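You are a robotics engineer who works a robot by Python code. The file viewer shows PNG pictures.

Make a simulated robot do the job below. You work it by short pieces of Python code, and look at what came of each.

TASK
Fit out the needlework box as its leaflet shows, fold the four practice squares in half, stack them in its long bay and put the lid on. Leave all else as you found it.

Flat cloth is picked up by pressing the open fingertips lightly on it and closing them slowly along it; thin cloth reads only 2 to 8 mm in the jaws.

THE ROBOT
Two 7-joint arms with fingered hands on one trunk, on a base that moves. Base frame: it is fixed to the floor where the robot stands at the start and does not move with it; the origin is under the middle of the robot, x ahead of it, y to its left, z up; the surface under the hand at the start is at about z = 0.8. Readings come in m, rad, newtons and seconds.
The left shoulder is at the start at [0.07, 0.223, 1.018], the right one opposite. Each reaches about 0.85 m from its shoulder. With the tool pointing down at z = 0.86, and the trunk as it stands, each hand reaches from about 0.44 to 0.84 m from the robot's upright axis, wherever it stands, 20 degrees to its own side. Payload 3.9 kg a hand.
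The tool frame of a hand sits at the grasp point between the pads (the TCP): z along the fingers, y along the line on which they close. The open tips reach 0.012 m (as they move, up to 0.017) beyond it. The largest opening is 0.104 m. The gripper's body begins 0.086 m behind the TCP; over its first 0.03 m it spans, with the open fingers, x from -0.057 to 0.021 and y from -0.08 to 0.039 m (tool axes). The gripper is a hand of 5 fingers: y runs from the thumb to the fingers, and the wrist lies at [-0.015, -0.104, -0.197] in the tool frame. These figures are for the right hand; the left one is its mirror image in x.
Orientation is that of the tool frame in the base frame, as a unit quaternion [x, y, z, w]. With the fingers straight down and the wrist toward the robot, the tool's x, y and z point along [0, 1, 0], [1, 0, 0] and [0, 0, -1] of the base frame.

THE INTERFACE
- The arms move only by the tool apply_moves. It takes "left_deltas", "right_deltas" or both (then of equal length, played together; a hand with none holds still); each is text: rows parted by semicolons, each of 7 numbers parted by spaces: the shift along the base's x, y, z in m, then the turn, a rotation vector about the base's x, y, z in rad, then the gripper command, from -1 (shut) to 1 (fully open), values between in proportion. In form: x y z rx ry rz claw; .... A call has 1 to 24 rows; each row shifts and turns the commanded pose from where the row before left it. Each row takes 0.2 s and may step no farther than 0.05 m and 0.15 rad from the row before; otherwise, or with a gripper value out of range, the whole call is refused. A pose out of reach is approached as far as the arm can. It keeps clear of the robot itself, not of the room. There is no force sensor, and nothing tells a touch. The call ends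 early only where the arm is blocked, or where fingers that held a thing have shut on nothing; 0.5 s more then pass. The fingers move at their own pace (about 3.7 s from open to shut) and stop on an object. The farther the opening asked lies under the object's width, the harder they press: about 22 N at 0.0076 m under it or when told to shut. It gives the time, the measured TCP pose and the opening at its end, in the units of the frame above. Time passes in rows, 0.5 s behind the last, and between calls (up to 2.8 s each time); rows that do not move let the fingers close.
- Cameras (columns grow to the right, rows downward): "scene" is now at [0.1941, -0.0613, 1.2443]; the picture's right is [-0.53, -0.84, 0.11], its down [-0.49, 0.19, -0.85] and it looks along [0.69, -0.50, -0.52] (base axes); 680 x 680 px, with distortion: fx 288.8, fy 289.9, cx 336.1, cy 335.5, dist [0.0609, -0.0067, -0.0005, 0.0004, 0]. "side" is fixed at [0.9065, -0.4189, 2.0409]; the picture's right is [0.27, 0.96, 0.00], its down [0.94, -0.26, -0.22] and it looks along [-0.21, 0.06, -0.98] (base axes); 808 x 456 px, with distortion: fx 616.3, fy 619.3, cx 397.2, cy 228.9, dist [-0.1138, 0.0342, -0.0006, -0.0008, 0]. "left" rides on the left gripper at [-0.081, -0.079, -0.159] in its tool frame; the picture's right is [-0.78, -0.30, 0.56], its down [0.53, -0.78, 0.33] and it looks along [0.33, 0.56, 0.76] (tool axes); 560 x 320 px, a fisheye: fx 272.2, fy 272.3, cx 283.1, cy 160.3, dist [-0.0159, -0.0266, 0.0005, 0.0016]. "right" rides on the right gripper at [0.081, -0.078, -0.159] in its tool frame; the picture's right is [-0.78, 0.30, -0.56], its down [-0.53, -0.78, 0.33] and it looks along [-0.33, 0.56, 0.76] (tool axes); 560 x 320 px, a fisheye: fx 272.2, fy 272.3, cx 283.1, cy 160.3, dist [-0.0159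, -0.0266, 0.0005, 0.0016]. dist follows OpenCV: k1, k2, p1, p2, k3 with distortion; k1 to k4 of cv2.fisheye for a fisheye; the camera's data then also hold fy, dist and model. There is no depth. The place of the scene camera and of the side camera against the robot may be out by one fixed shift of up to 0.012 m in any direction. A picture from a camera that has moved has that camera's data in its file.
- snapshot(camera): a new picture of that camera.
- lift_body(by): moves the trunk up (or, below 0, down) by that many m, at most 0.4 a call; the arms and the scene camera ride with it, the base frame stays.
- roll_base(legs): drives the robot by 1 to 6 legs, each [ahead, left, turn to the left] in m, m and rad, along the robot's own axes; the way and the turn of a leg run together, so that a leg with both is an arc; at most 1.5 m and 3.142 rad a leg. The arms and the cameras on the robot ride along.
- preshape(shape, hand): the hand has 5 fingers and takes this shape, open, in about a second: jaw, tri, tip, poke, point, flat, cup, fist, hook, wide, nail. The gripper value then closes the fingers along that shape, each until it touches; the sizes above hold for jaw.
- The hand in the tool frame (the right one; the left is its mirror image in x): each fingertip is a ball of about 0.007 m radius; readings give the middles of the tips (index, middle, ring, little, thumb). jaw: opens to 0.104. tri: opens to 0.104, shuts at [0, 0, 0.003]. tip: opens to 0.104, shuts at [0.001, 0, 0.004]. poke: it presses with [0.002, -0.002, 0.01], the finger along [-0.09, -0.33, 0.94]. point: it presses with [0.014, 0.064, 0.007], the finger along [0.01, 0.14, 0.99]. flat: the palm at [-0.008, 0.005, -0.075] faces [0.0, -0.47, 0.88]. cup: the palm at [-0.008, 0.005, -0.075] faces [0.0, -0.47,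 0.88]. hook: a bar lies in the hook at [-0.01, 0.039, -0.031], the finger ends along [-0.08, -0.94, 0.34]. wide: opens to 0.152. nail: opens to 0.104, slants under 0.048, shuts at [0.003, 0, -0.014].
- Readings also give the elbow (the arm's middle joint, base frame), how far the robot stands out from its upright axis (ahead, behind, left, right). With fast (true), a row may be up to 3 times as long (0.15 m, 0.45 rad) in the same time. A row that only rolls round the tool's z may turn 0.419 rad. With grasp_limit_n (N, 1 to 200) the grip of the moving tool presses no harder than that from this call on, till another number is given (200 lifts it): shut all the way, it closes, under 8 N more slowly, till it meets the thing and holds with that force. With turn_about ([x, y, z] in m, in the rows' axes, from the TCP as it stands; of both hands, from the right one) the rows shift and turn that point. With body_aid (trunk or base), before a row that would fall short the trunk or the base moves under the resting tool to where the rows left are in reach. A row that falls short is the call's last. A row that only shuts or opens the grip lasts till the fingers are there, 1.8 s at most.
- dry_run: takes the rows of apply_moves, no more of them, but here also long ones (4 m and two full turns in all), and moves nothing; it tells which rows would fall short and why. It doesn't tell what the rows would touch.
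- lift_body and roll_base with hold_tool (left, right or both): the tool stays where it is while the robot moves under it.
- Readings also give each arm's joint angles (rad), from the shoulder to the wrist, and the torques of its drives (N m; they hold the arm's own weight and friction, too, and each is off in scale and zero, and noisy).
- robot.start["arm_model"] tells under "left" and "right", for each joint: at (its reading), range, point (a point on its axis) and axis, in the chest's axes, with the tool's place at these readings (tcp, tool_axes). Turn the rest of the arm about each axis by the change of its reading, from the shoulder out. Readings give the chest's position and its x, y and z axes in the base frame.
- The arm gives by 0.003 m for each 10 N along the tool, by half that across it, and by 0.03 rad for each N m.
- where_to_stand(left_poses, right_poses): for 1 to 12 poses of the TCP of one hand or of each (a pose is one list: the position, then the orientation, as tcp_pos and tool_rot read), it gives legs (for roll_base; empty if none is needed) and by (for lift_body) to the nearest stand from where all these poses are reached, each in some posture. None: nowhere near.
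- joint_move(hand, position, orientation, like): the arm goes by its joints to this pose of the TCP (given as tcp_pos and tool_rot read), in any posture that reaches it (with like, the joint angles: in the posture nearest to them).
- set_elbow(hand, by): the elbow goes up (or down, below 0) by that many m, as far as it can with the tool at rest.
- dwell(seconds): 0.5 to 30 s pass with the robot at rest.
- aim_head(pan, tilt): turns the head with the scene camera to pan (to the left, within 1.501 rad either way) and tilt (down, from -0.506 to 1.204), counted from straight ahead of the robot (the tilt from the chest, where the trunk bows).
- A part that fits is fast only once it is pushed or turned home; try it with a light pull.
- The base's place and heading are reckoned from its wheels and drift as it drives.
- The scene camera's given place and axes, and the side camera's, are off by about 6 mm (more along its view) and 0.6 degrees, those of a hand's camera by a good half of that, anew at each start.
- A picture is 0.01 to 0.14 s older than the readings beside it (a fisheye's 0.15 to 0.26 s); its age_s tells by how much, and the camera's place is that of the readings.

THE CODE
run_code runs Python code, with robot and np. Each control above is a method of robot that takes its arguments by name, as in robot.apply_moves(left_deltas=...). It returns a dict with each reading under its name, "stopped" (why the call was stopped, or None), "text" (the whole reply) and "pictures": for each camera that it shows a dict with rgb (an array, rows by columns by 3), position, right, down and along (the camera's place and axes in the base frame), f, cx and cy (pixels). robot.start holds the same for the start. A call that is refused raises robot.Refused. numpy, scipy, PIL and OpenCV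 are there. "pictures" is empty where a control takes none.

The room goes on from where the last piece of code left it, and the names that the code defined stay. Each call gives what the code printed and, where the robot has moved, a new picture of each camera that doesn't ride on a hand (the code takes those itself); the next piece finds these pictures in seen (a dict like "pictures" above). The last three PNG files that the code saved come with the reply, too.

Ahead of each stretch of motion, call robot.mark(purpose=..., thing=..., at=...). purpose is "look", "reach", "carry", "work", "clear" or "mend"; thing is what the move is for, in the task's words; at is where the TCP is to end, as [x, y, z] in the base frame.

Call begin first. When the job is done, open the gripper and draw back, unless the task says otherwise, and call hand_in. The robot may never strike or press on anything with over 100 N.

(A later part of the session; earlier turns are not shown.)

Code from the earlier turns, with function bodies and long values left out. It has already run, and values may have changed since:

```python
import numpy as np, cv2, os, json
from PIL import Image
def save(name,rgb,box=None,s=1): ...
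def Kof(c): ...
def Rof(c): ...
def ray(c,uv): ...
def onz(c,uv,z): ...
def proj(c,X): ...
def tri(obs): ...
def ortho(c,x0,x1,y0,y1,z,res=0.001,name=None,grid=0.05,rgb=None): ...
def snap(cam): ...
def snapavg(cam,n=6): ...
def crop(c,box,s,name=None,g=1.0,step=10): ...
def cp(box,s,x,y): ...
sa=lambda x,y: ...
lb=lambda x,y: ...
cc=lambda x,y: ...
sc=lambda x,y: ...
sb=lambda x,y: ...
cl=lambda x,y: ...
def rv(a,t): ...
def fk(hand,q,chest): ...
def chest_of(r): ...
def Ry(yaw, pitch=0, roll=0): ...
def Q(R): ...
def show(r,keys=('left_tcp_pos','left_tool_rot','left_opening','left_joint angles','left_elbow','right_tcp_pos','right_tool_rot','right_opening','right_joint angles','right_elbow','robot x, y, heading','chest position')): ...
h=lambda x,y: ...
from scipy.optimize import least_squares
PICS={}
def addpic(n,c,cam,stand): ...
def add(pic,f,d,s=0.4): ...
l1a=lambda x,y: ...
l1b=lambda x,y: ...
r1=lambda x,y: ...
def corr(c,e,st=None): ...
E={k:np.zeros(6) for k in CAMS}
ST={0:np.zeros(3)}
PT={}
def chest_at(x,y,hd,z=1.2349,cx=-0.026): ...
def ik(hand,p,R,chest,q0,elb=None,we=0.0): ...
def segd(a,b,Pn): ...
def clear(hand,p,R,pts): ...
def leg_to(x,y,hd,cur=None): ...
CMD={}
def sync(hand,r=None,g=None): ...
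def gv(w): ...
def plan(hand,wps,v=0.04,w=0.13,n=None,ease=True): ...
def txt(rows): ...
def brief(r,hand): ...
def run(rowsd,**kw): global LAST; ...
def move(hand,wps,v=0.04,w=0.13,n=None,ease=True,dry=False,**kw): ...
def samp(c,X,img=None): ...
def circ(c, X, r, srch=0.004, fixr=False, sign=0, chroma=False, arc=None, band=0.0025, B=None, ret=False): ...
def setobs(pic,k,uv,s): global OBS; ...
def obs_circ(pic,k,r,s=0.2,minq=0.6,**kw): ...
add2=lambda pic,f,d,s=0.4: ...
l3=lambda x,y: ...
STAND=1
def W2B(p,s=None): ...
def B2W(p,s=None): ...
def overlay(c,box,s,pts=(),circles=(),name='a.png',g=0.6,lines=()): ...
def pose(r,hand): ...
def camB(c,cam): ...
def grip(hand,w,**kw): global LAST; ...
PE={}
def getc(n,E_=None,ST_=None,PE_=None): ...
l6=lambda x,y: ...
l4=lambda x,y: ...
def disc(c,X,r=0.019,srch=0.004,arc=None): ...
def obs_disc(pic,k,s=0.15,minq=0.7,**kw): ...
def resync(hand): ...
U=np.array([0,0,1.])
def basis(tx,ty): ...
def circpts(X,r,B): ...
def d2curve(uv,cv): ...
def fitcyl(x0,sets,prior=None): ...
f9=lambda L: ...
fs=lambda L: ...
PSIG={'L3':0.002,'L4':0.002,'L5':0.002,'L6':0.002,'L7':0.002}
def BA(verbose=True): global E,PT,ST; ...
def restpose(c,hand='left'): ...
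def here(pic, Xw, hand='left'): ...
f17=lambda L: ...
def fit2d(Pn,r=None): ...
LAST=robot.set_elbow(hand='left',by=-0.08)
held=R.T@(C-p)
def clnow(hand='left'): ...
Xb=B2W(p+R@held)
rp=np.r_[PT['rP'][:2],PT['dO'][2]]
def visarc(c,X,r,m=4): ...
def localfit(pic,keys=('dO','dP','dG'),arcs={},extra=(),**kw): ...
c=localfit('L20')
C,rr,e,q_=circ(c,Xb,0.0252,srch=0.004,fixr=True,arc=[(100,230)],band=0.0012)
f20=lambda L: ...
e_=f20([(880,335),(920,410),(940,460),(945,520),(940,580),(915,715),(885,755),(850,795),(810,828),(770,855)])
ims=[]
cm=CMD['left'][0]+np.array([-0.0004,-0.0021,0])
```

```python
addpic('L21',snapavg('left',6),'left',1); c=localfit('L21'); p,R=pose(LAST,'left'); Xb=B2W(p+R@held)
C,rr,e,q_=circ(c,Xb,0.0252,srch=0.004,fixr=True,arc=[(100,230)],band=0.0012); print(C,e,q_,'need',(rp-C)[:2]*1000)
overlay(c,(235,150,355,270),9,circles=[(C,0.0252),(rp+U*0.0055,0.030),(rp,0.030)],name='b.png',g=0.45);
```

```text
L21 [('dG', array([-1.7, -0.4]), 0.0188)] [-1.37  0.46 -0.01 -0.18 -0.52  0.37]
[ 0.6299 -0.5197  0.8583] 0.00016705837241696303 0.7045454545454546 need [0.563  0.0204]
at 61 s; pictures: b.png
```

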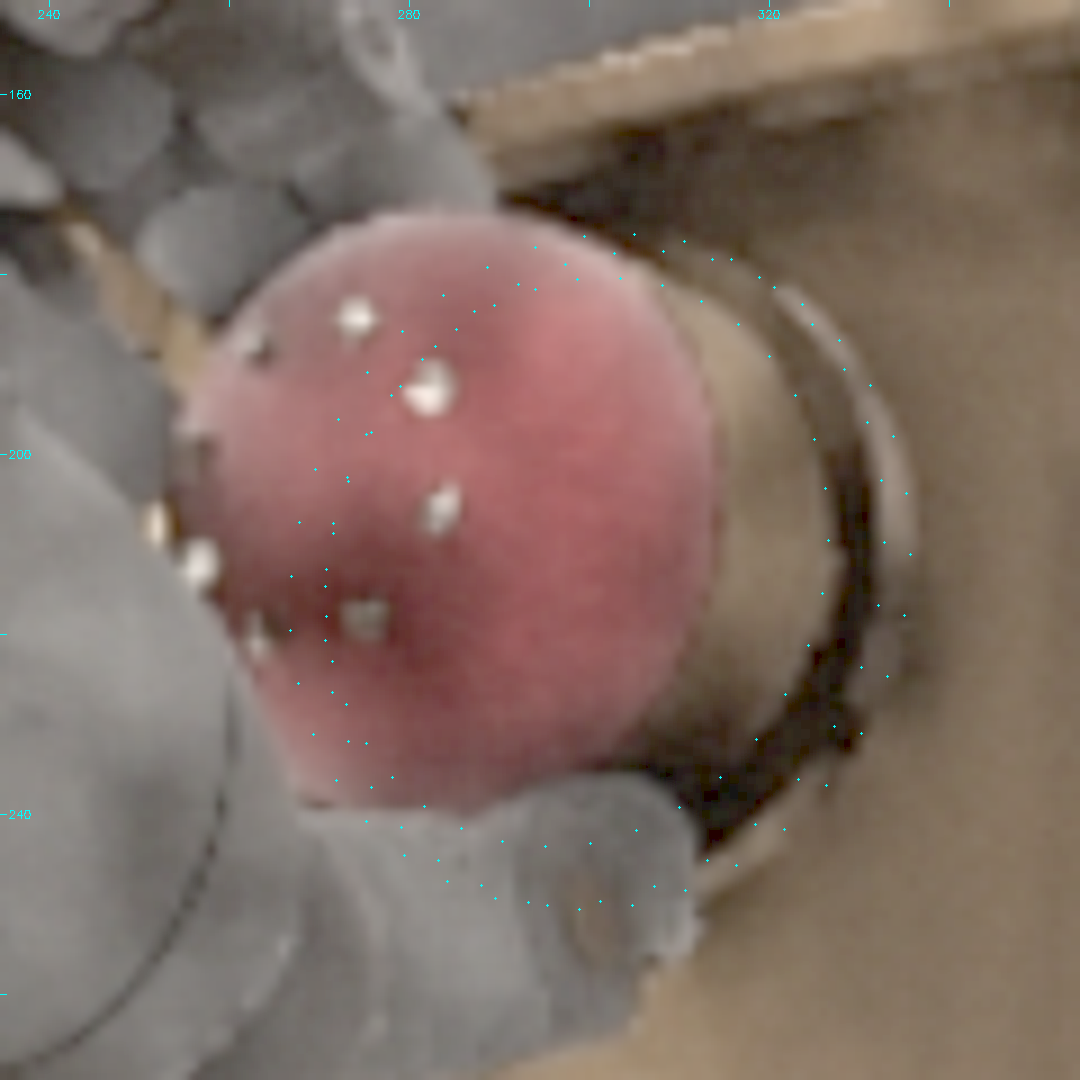

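```python
cm=CMD['left'][0]+np.array([0.0017,0.0004,0])
move('left',[([cm[0],cm[1],0.876],),([cm[0],cm[1],0.8695],)],v=0.0025); print(LAST['left_joint torques'])
```

```text
left t62.4 stop None tcp [ 0.6256 -0.5198  0.8685] err mm [ 1.1 -0.1 -1. ] rot err deg [-0.04  0.34  0.06] open 0.0432 elb [0.622, -0.126, 1.161] q [ 1.34  0.53 -1.74  1.42  1.06 -0.66  0.56]
[18.1, 0.62, 8.3, 1.06, -0.33, 0.68, -0.05]
at 62 s; pictures: scene, side
```

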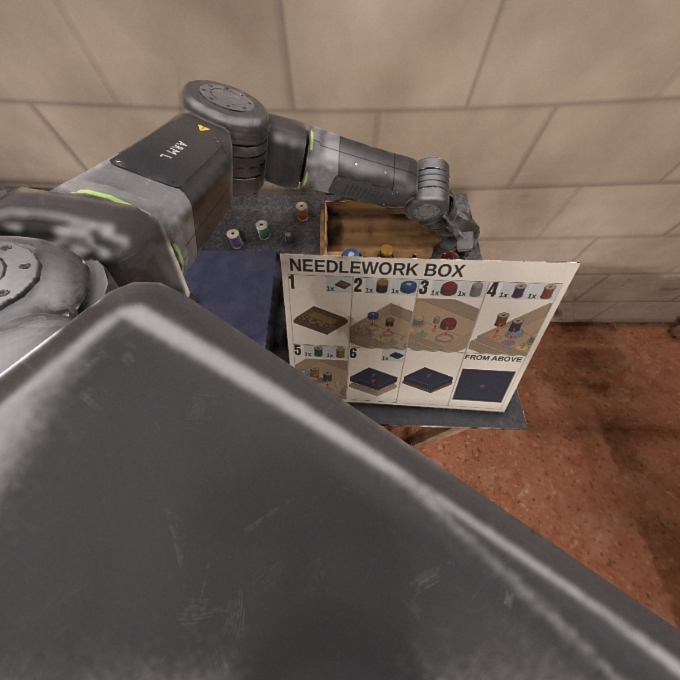

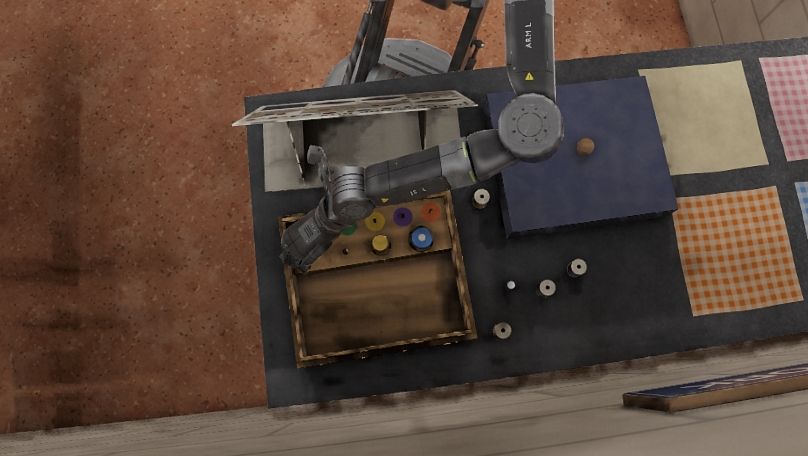

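```python
addpic('L22',snapavg('left',6),'left',1); c=localfit('L22'); p,R=pose(LAST,'left'); Xb=B2W(p+R@held)
overlay(c,(235,150,355,270),9,circles=[(rp+U*0.0055,0.030),(rp+U*0.036,0.0123)],name='b.png',g=0.45);
```

```text
L22 [('dG', array([-1.5, -0.1]), 0.0187)] [-1.21  0.16  0.14 -0.03 -0.46  0.3 ]
at 62 s; pictures: b.png
```

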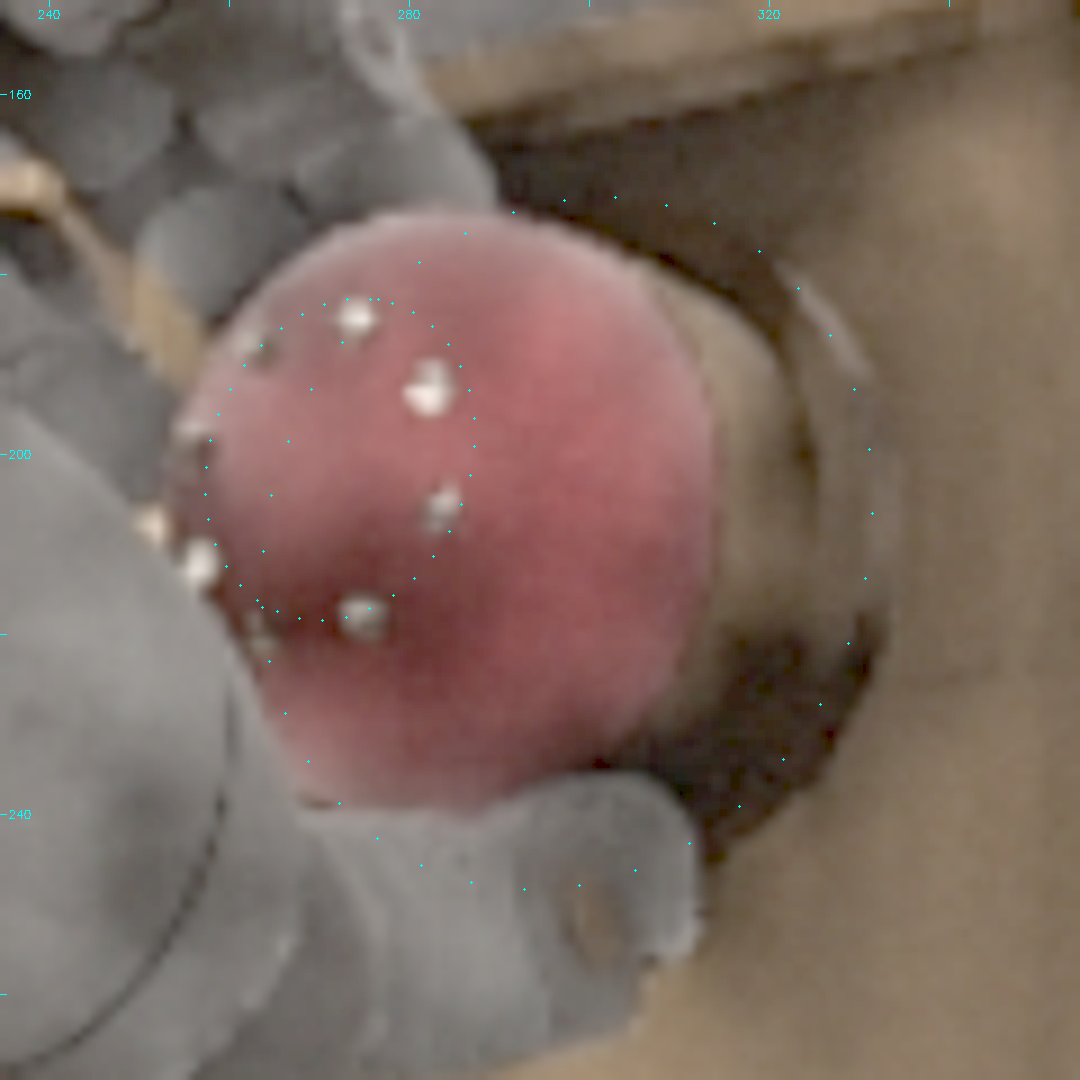

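```python
cm=CMD['left'][0].copy()
move('left',[(cm-[0,0,0.0015],)],n=1)
robot.mark(purpose='clear',thing='pincushion',at=[cm[0],cm[1],0.92])
move('left',[(cm+[0,0,0.001],None,gv(0.054))],n=3)
move('left',[(cm+[0,0,0.02],None,gv(0.058)),(cm+[0.012,0.012,0.052],)],v=0.02)
```

```text
left t62.8 stop None tcp [ 0.6256 -0.52    0.8679] err mm [ 1.1 -0.3 -0.1] rot err deg [-0.04  0.34 -0.07] open 0.0432 elb [0.622, -0.127, 1.16] q [ 1.34  0.53 -1.74  1.42  1.06 -0.66  0.56]
left t64.0 stop None tcp [ 0.6252 -0.5199  0.8693] err mm [ 0.7 -0.2 -1.2] rot err deg [-0.04  0.34 -0.07] open 0.0536 elb [0.622, -0.126, 1.161] q [ 1.34  0.53 -1.74  1.42  1.06 -0.67  0.56]
left t65.3 stop None tcp [ 0.6375 -0.5083  0.9209] err mm [ 1.  -0.6 -0.6] rot err deg [-0.14  0.21  0.06] open 0.0576 elb [0.632, -0.108, 1.19] q [ 1.44  0.6  -1.73  1.51  1.17 -0.73  0.52]
at 65 s; pictures: scene, side
```

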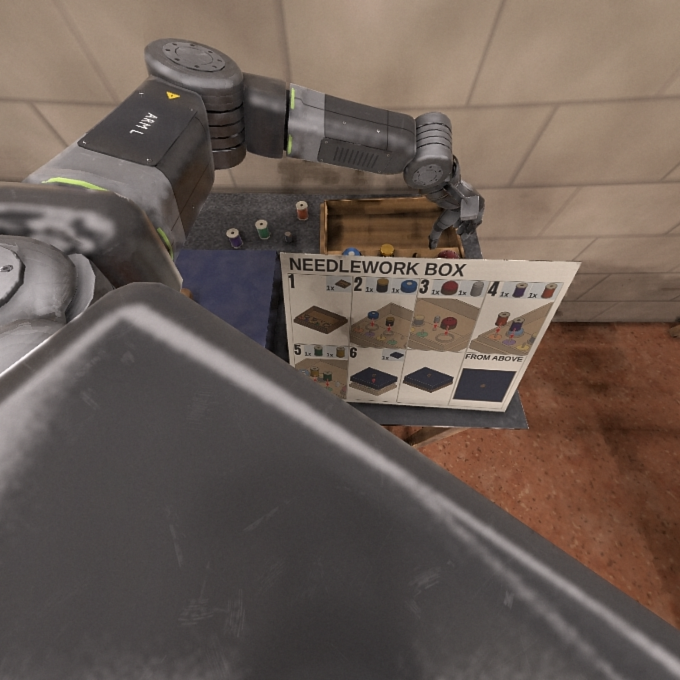

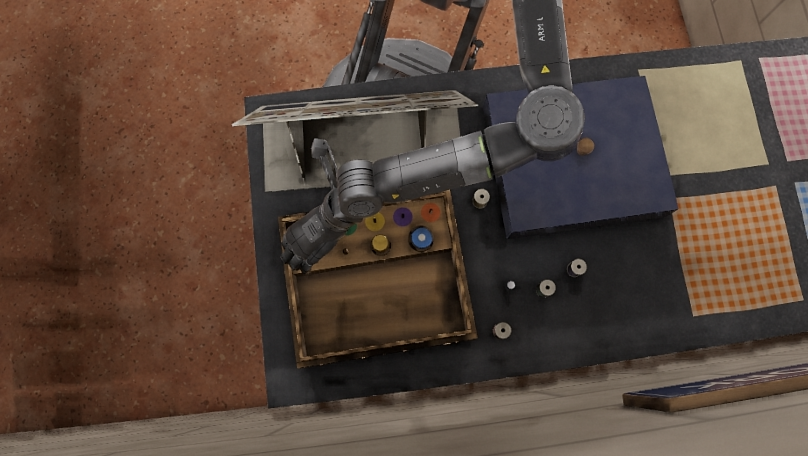

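```python
addpic('L23',snapavg('left',6),'left',1); c=localfit('L23')
overlay(c,(250,140,400,320),6,pts=[PT['post']],circles=[(rp+U*0.0055,0.030),(rp+U*0.036,0.0123),(np.r_[PT['post'][:2],rp[2]],0.0048)],name='b.png',g=0.55)
t=W2B(PT['thim']); R=Ry(-75); g=t-R@np.array([0.002,0,0])
robot.mark(purpose='reach',thing='thimble',at=[g[0],g[1],0.817])
move('left',[([0.72,-0.40,0.935],R,gv(0.045)),([0.80,-0.20,0.91],R,gv(0.032)),([g[0],g[1],0.853],R,gv(0.032))])
```

```text
L23 [('dG', array([-0.3,  0.9]), 0.019)] [-0.25 -0.63  0.43  0.39 -0.18 -0.04]
left t69.1 stop None tcp [ 0.8094 -0.159   0.8528] err mm [ 1.  -0.5 -0.2] rot err deg [-0.17  0.44 -0.07] open 0.0308 elb [0.5911, 0.119, 1.184] q [ 1.1   1.3  -1.56  1.33  2.13 -0.61 -0.94]
at 69 s; pictures: scene, side, b.png
```

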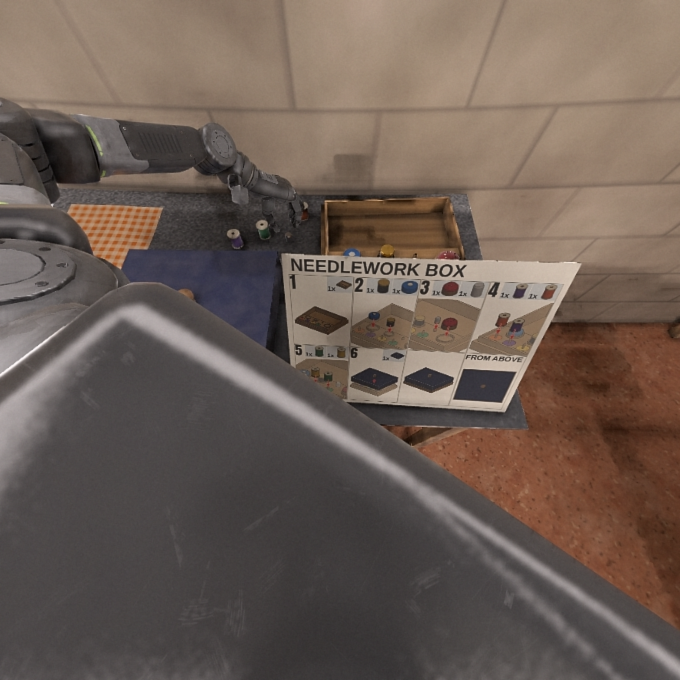

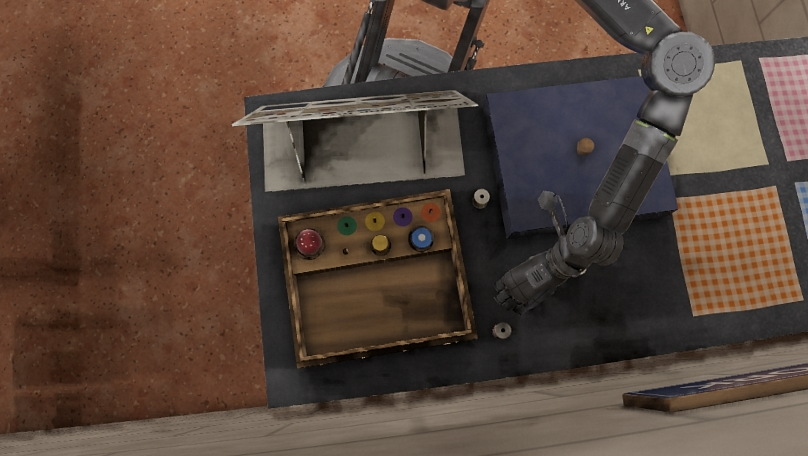

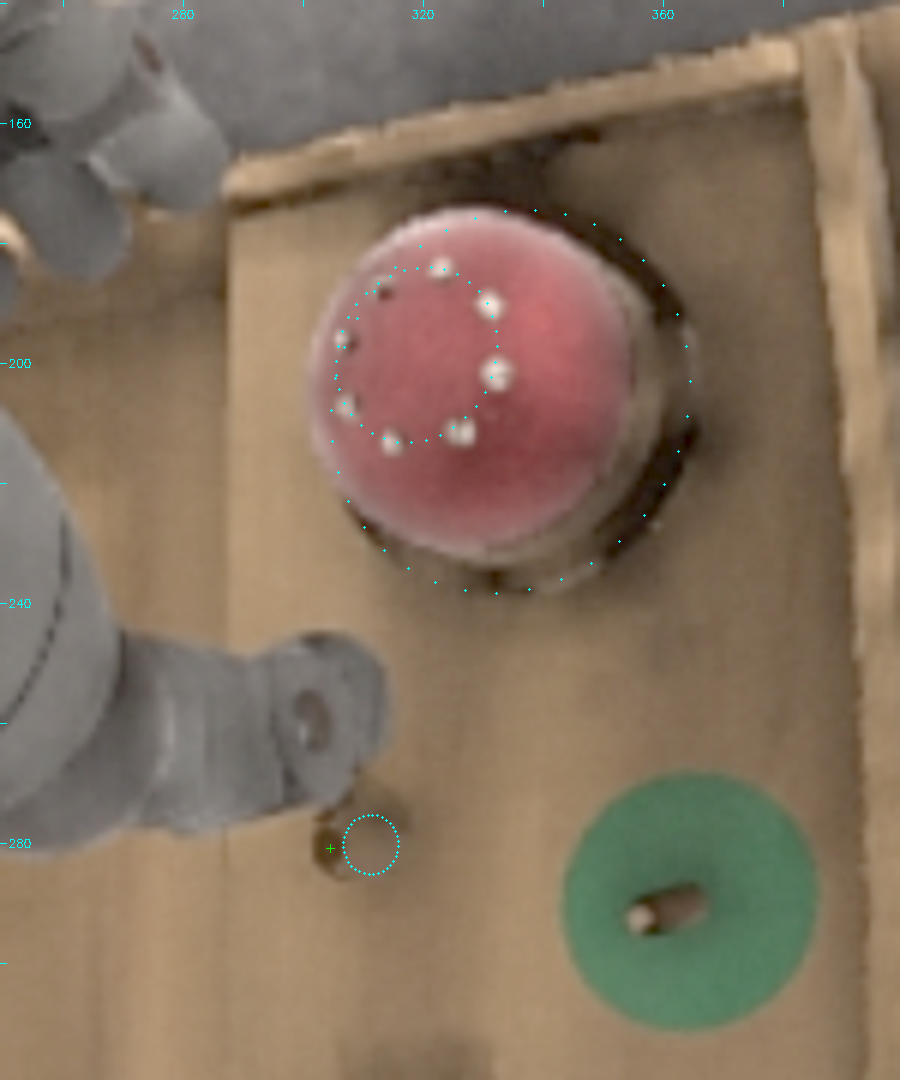

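```python
addpic('L24',snapavg('left',6),'left',1); c=getc('L24')
save('a.png',(255*(c['rgb']/255.)**0.7).astype(np.uint8),None,2.5)
overlay(c,(265,170,345,250),12,circles=[(PT['thim'],0.0076),(np.r_[PT['thim'][:2],0.8005],0.008)],name='b.png',g=0.5); print(PT['thim'],LAST['left_fingertips'])
```

```text
[ 0.8118 -0.1563  0.8218] [[-0.0056, 0.0228, 0.0041], [0.0111, 0.023, 0.004], [0.0282, 0.0245, 0.0008], [0.0434, 0.0259, -0.0127], [0.0, -0.0242, 0.003]]
at 69 s; pictures: a.png, b.png
```

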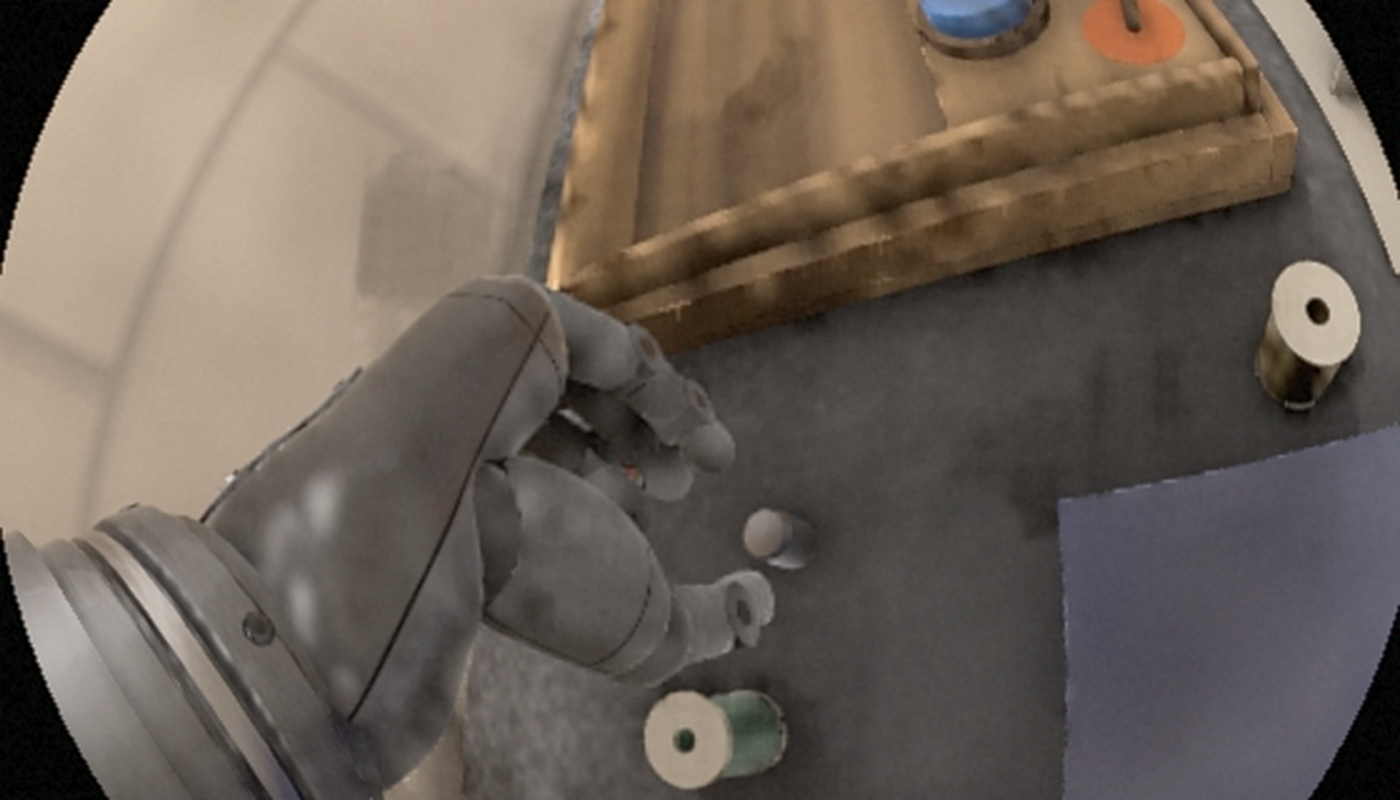

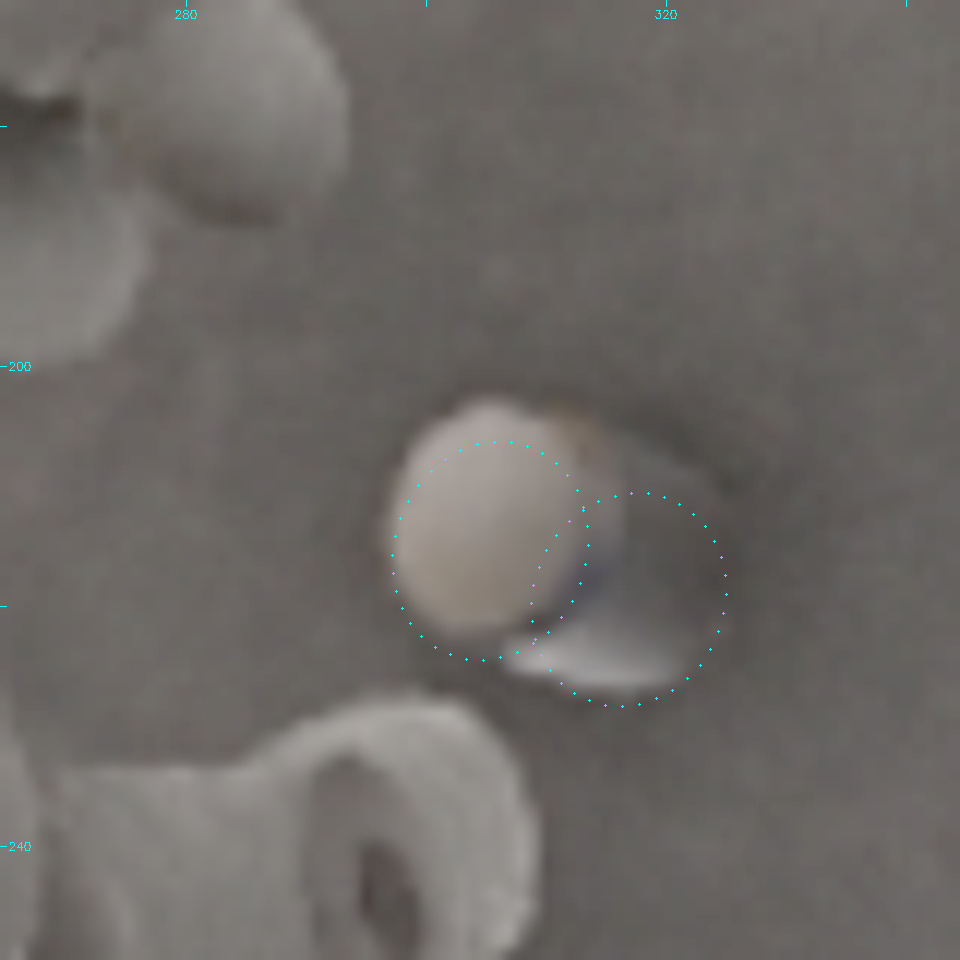

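```python
obs_circ('L24','yel',0.0157,srch=0.005,sign=-1,s=0.2); obs_circ('L24','grn',0.0157,srch=0.005,sign=-1,s=0.2)
setobs('L24','thim',cp((265,170),12,484,514),0.3)
PSIG['L24']=PSIG['L17']=PSIG['L11']=0.001
BA(False); print(PE['L24']*1000,ST,E['left']*1000)
for k in('thim','yel','grn','dO','post'): print(k,PT[k])
c=getc('L24'); th=PT['thim']
overlay(c,(265,170,345,250),12,circles=[(th,0.0078),(th-U*0.003,0.0092),(th-U*0.021,0.0092)],name='b.png',g=0.5)
t=here('L24',th); R=Ry(-75); g=t-R@np.array([0.002,0.0005,0]); g[2]=t[2]-0.0055; print(t,g)
robot.mark(purpose='reach',thing='thimble',at=g.tolist())
move('left',[(g+[-0.0007,0.0003,0.015],R),(g+[-0.0007,0.0003,0],R)],v=0.012)
```

```text
L24 yel d mm [-1.1 -2.6] r 0.0157 e 0.0000 q 1.00 
L24 grn d mm [-0.5 -2.3] r 0.0156 e 0.0001 q 0.88 
[-0.0514  2.1611 -0.25   -0.5695  0.0046  0.4143] {0: array([0., 0., 0.]), 1: array([ 0.0007, -0.0027,  0.0077])} [-1.3177  0.6906 -2.5338 -0.7928  4.2707 -0.9324]
thim [ 0.8123 -0.1564  0.8225]
yel [ 0.6262 -0.1612  0.839 ]
grn [ 0.8378 -0.091   0.839 ]
dO [ 0.633  -0.2722  0.8512]
post [ 0.6641 -0.4549  0.8641]
[ 0.8097 -0.1605  0.823 ] [ 0.8076 -0.1605  0.8175]
left t70.3 stop None tcp [ 0.8075 -0.1608  0.8169] err mm [ 0.6 -0.6 -0.6] rot err deg [-0.17  0.44 -0.07] open 0.0308 elb [0.596, 0.106, 1.17] q [ 1.06  1.25 -1.61  1.26  2.24 -0.55 -1.04]
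at 70 s; pictures: scene, side, b.png
```

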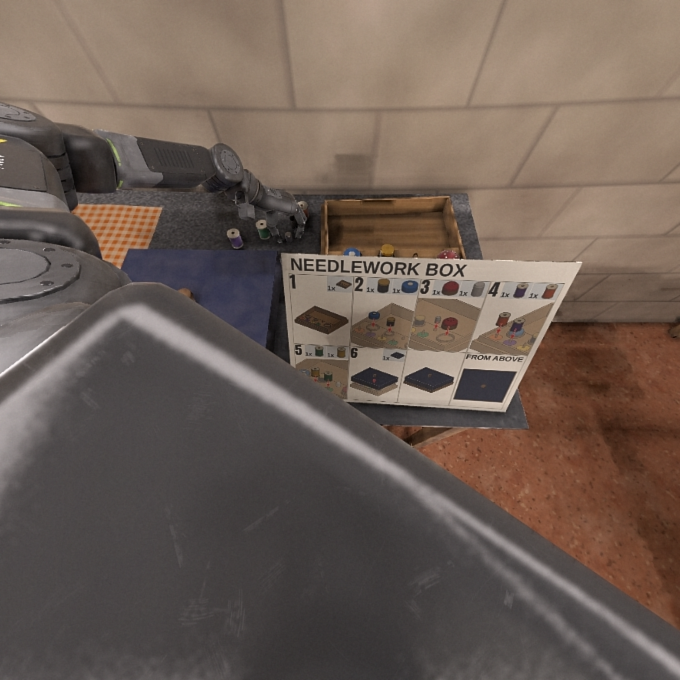

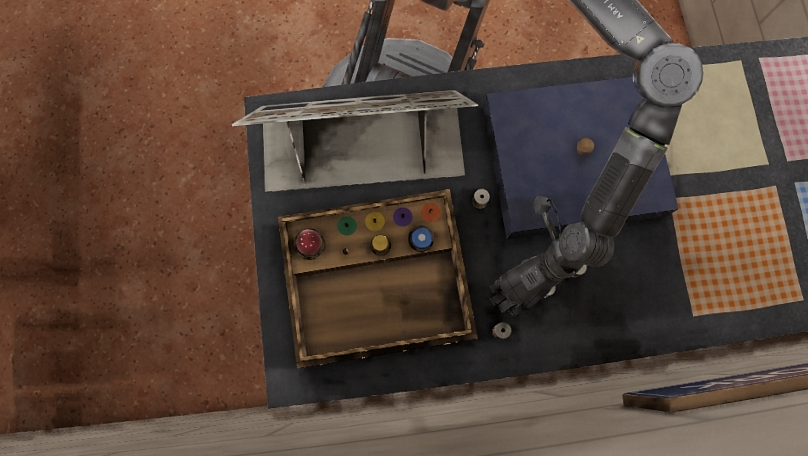

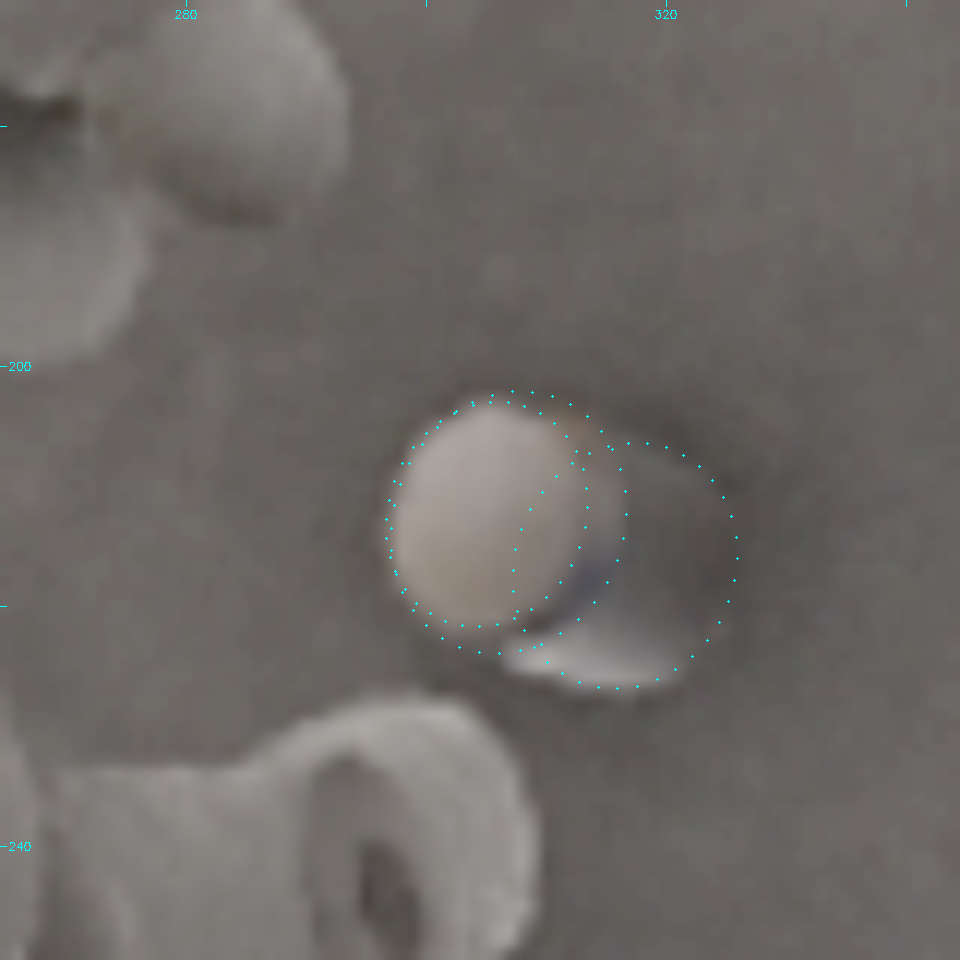

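```python
addpic('L25',snapavg('left',6),'left',1); c=camB(PICS['L25']['c'],'left'); p,R=pose(LAST,'left')
tips=np.array(LAST['left_fingertips'])@R.T+p
C,rr,e,q_=circ(c,t,0.0078,srch=0.004,band=0.001); print(C,rr,e,q_,'in tool',R.T@(C-p))
overlay(c,(245,165,325,245),12,circles=[(C,0.0078),(C-U*0.021,0.0092)]+[(x,0.007,Rof(c).T) for x in tips],name='b.png',g=0.5);
```

```text
[ 0.8074 -0.1572  0.823 ] 0.007375269145791951 0.0001367689589346398 0.7222222222222222 in tool [ 0.0008 -0.0035 -0.0061]
at 70 s; pictures: b.png
```

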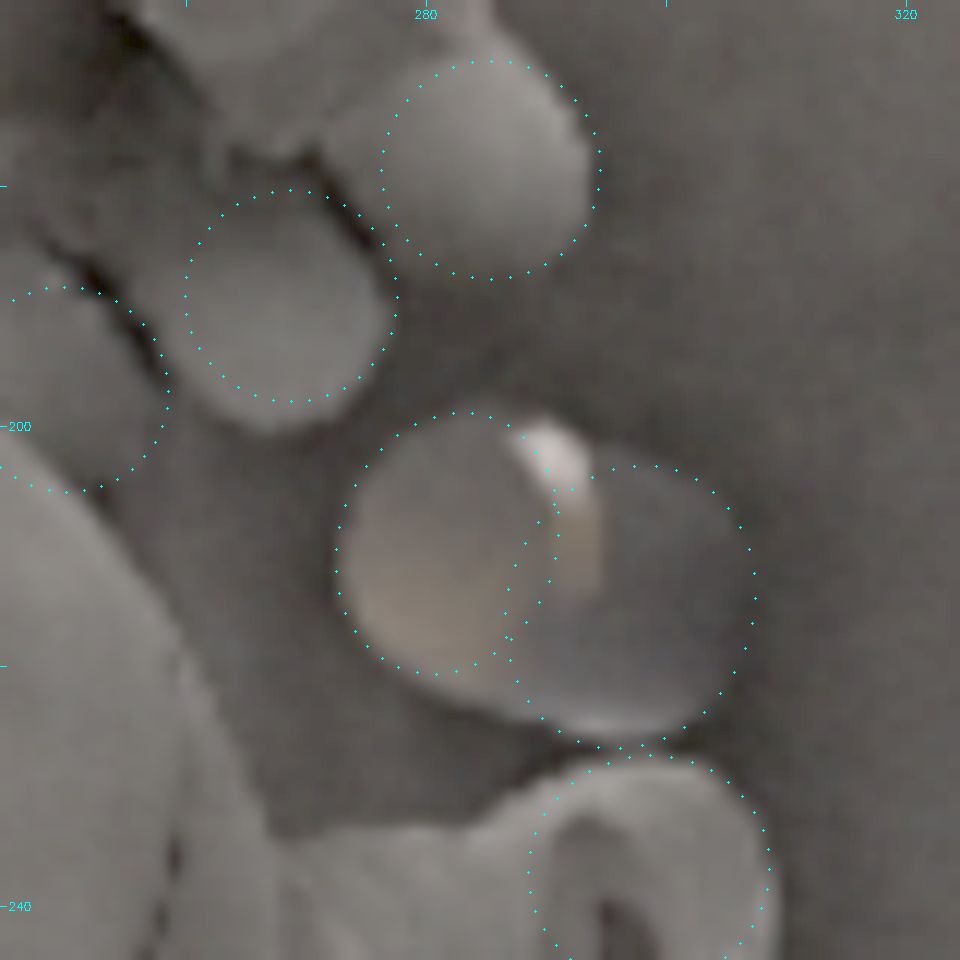

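```python
def chk(n=3):
    c0=snapavg('left',n); c=corr(c0,E['left'],ST[1]); out=[]
    for k in('yel','grn'):
        C,rr,e,q=circ(c,PT[k],0.0157,srch=0.005,sign=-1); out.append((k,np.round((C-PT[k])[:2]*1000,2),round(q,2)))
    print(c0['position'],c0['age_s'],out)
chk()
for i in range(3):
    LAST=robot.dwell(seconds=0.5); print(LAST['clock'],LAST['left_tcp_pos'],LAST['chest position'],LAST['robot x, y, heading']); chk()
```

```text
[ 0.7096 -0.1042  0.9756] 0.251 [('yel', array([1.67, 1.13]), 0.98), ('grn', array([-4.5 , -0.26]), 0.56)]
70.8 [0.8073, -0.1607, 0.8171] [0.1328, -0.1855, 1.2344] [0.1551, -0.2077, -0.736]
[ 0.7093 -0.1041  0.9757] 0.225 [('yel', array([-0.46, -0.5 ]), 0.99), ('grn', array([ 0.23, -0.47]), 0.66)]
71.3 [0.8074, -0.1607, 0.8172] [0.1328, -0.1855, 1.2344] [0.1551, -0.2077, -0.736]
[ 0.7094 -0.1041  0.9759] 0.233 [('yel', array([-0.41, -0.58]), 0.98), ('grn', array([ 0.36, -0.53]), 0.66)]
71.8 [0.8074, -0.1607, 0.8172] [0.1328, -0.1855, 1.2344] [0.1551, -0.2077, -0.736]
[ 0.7094 -0.1041  0.9759] 0.241 [('yel', array([-0.46, -0.61]), 0.98), ('grn', array([ 0.26, -0.55]), 0.66)]
at 72 s; pictures: scene, side
```

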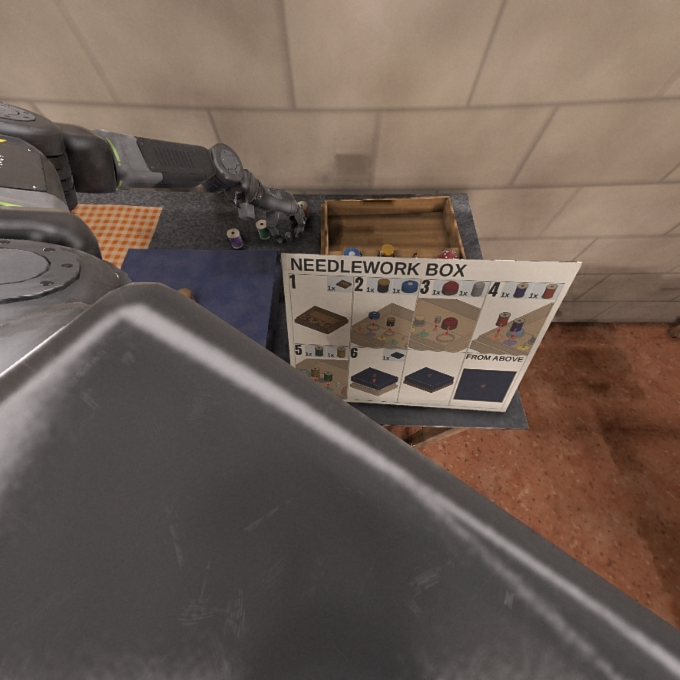

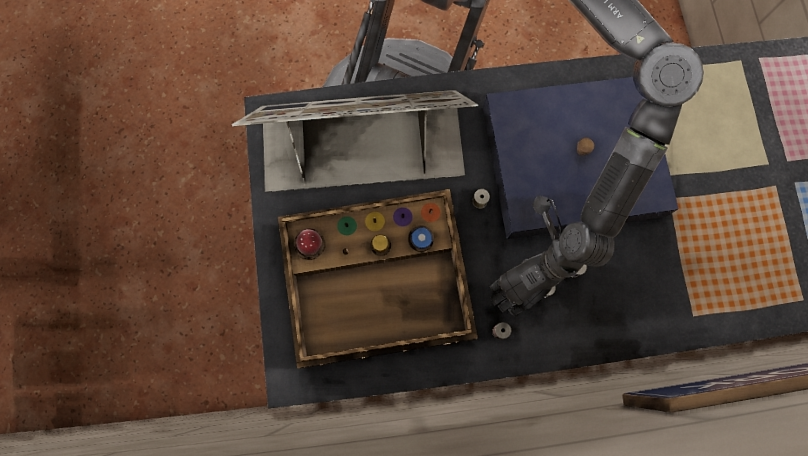

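```python
def look(name,hand='left',n=6,wait=True):
    global LAST
    if wait: LAST=robot.dwell(seconds=0.5)
    addpic(name,snapavg(hand,n),hand,STAND); return PICS[name]['c']
look('L26',wait=False)
for k in ('L9','L10','L11','L17','L24'): PSIG[k]=0.002
obs_circ('L26','yel',0.0157,srch=0.003,sign=-1,s=0.2)
c=camB(PICS['L26']['c'],'left'); p,R=pose(LAST,'left')
tips=np.array(LAST['left_fingertips'])@R.T+p
C,rr,e,q_=circ(c,t,0.0076,srch=0.004,band=0.001); print(C,rr,e,q_,'in tool',R.T@(C-p),LAST['left_fingertips'])
overlay(c,(245,165,325,245),12,circles=[(C,0.0078),(C-U*0.021,0.0092)]+[(x,0.007,Rof(c).T) for x in tips],name='b.png',g=0.5);
```

```text
L26 yel d mm [-0.4 -0.6] r 0.0157 e 0.0001 q 0.98 
[ 0.8102 -0.1586  0.823 ] 0.007490778221977633 0.0001174306546850197 0.5888888888888889 in tool [ 0.0032 -0.0013 -0.0059] [[-0.0056, 0.0228, 0.0041], [0.0111, 0.023, 0.004], [0.0282, 0.0245, 0.0008], [0.0434, 0.0259, -0.0127], [0.0, -0.0242, 0.003]]
at 72 s; pictures: b.png
```

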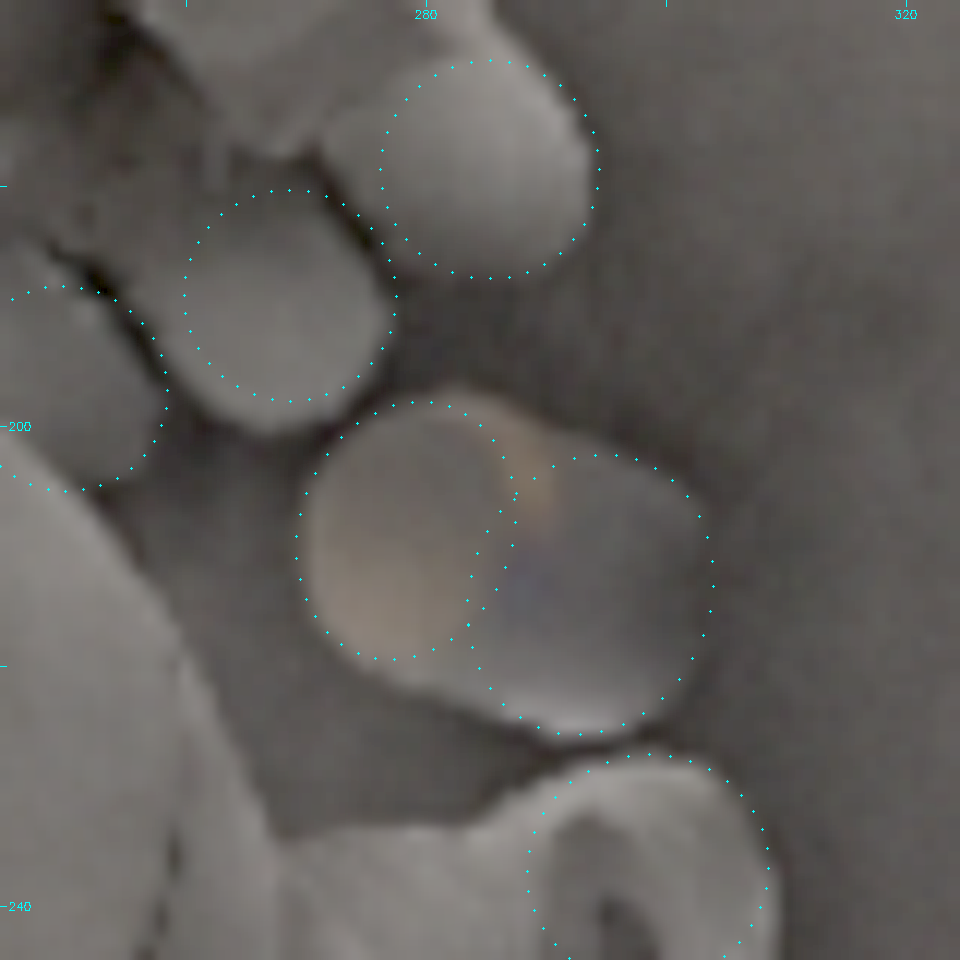

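```python
move('left',[(CMD['left'][0]+[0.0007,0.0012,0],None,gv(0.026))],n=1)
grip('left',0.009,grasp_limit_n=7)
look('L27'); c=camB(PICS['L27']['c'],'left'); p,R=pose(LAST,'left'); print(LAST['left_opening'],LAST['left_fingertips'])
tips=np.array(LAST['left_fingertips'])@R.T+p
C,rr,e,q_=circ(c,C,0.0076,srch=0.004,band=0.001); print(C,rr,e,q_,'in tool',R.T@(C-p))
overlay(c,(245,165,325,245),12,circles=[(C,0.0078),(C-U*0.021,0.0092)]+[(x,0.007,Rof(c).T) for x in tips],name='b.png',g=0.5);
```

```text
left t72.5 stop None tcp [ 0.8083 -0.1597  0.8173] err mm [ 0.7 -0.7 -0.2] rot err deg [-0.17  0.44 -0.07] open 0.0268 elb [0.596, 0.107, 1.17] q [ 1.06  1.25 -1.61  1.26  2.24 -0.56 -1.05]
left t73.9 stop None tcp [ 0.8084 -0.1596  0.8173] err mm [ 0.8 -0.6 -0.2] rot err deg [-0.17  0.44 -0.07] open 0.0136 elb [0.595, 0.107, 1.17] q [ 1.06  1.25 -1.61  1.26  2.24 -0.56 -1.05]
   tips [[-0.0062, 0.0117, 0.0037], [0.0107, 0.014, 0.0036], [0.0283, 0.0086, 0.001], [0.0432, 0.0101, -0.0123], [-0.0004, -0.0123, 0.0019]]
0.0124 [[-0.0057, 0.0102, 0.0025], [0.0113, 0.0129, 0.0044], [0.0286, 0.0063, 0.0007], [0.0432, 0.0092, -0.0119], [-0.0004, -0.0123, 0.0019]]
[ 0.8132 -0.1582  0.823 ] 0.007493575853455656 0.00013653411578051777 0.7 in tool [ 0.005  -0.0001 -0.0059]
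at 74 s; pictures: scene, side, b.png
```

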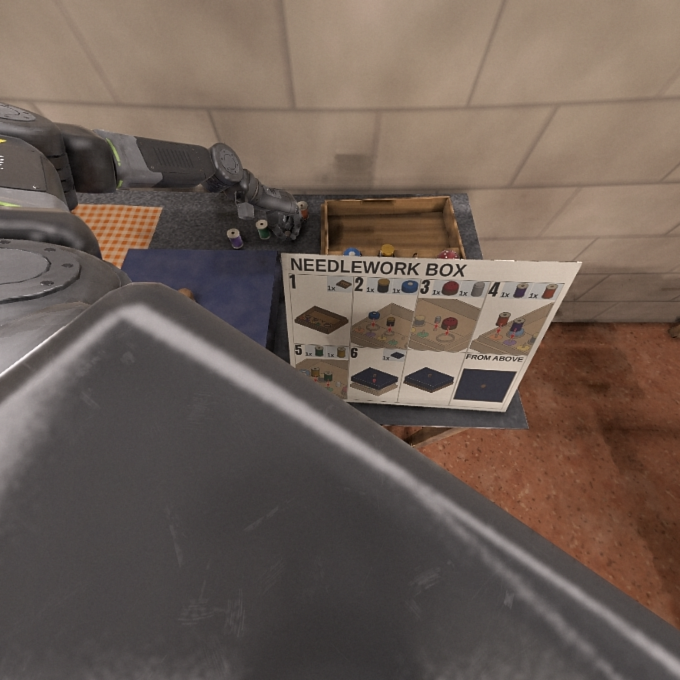

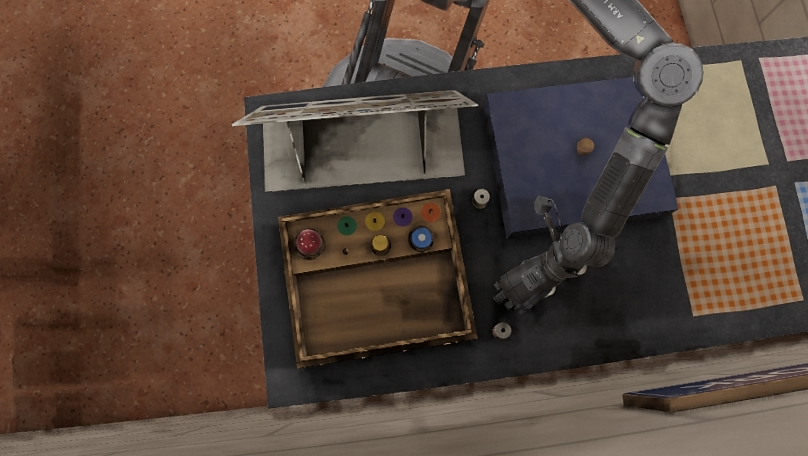

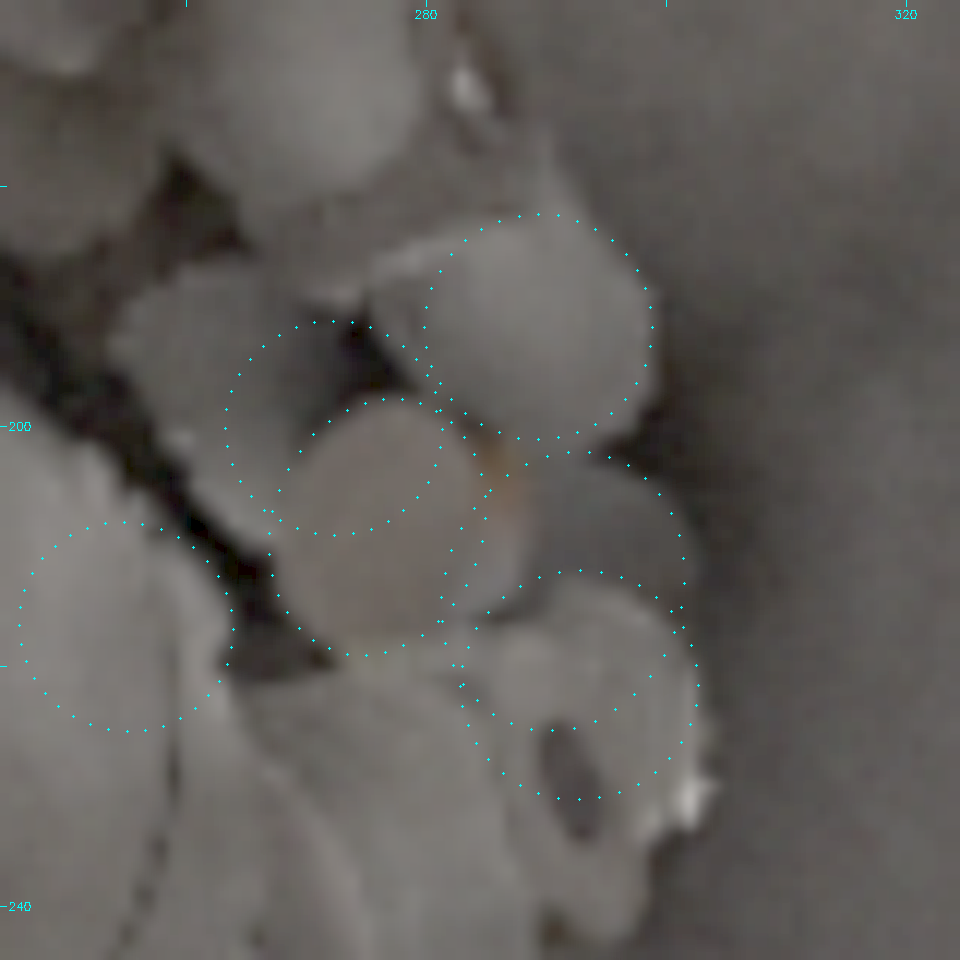

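```python
held=np.array([0.0045,-0.0001,0]); zg=0.8173; R=Ry(-80); g=W2B(PT['post'])-R@held; p=CMD['left'][0]
robot.mark(purpose='carry',thing='thimble',at=[g[0],g[1],0.868])
move('left',[(p+[0,0,0.05],),([0.785,-0.22,0.915],),([0.70,-0.42,0.925],R),([g[0],g[1],0.903],R),([g[0],g[1],0.890],R)],v=0.035); clnow()
look('L28'); c=localfit('L28'); print(LAST['left_opening'],LAST['left_fingertips'])
p,R=pose(LAST,'left'); Xt=B2W(p+R@np.array([0.005,-0.0001,-0.0059]))
C,rr,e,q_=circ(c,Xt,0.0076,srch=0.004,band=0.001); print(Xt,C,rr,e,q_,PT['post'])
overlay(c,(245,165,335,255),11,pts=[PT['post']],circles=[(C,0.0078),(C-U*0.021,0.0092),(np.r_[PT['post'][:2],PT['dO'][2]],0.005)],name='b.png',g=0.5)
ims=[]
for n in('L3','L6','L10','L16','L20','L22'):
    cc_=getc(n) if n in('L3','L6','L10') else localfit(n); u=proj(cc_,PT['post']-U*0.006).astype(int)
    ims.append(overlay(cc_,(u[0]-14,u[1]-14,u[0]+14,u[1]+14),8,pts=[PT['post']],circles=[(np.r_[PT['post'][:2],PT['dO'][2]],0.005)],name=None))
Image.fromarray(np.hstack(ims)).save('a.png')
```

```text
left t78.2 stop None tcp [ 0.6561 -0.4574  0.8891] err mm [ 0.7 -0.8 -0.9] rot err deg [0.09 0.24 0.1 ] open 0.0112 elb [0.636, -0.064, 1.179] q [ 1.39  0.73 -1.75  1.54  1.25 -0.63  0.3 ]
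   clear {'up': 0.105, 'fore': 0.091, 'hand': 0.116, 'cam': 0.051}
L28 [('dG', array([-0.2,  0.5]), 0.0189)] [-0.28 -0.31  0.16  0.15 -0.15 -0.02]
0.0112 [[-0.0058, 0.0118, 0.0039], [0.0113, 0.0129, 0.0044], [0.0286, 0.0063, 0.0007], [0.0432, 0.0092, -0.0119], [-0.0004, -0.0123, 0.0019]]
[ 0.6651 -0.4555  0.8949] [ 0.6649 -0.4553  0.8949] 0.00755351651722225 0.00011467845360559666 0.6888888888888889 [ 0.6641 -0.4549  0.8641]
L16 [('dO', array([0.2, 0.8]), 0.0195), ('dP', array([0.2, 0.6]), 0.0191), ('dG', array([0.3, 0.8]), 0.0187)] [ 0.13 -0.58  0.25  0.63  0.06 -0.02]
L20 [('dG', array([-2.2, -0.1]), 0.0186)] [-1.77  0.26  0.23 -0.05 -0.72  0.45]
L22 [('dG', array([-1.3, -0. ]), 0.0187)] [-1.1   0.12  0.14 -0.01 -0.42  0.27]
at 79 s; pictures: scene, side, b.png, a.png
```

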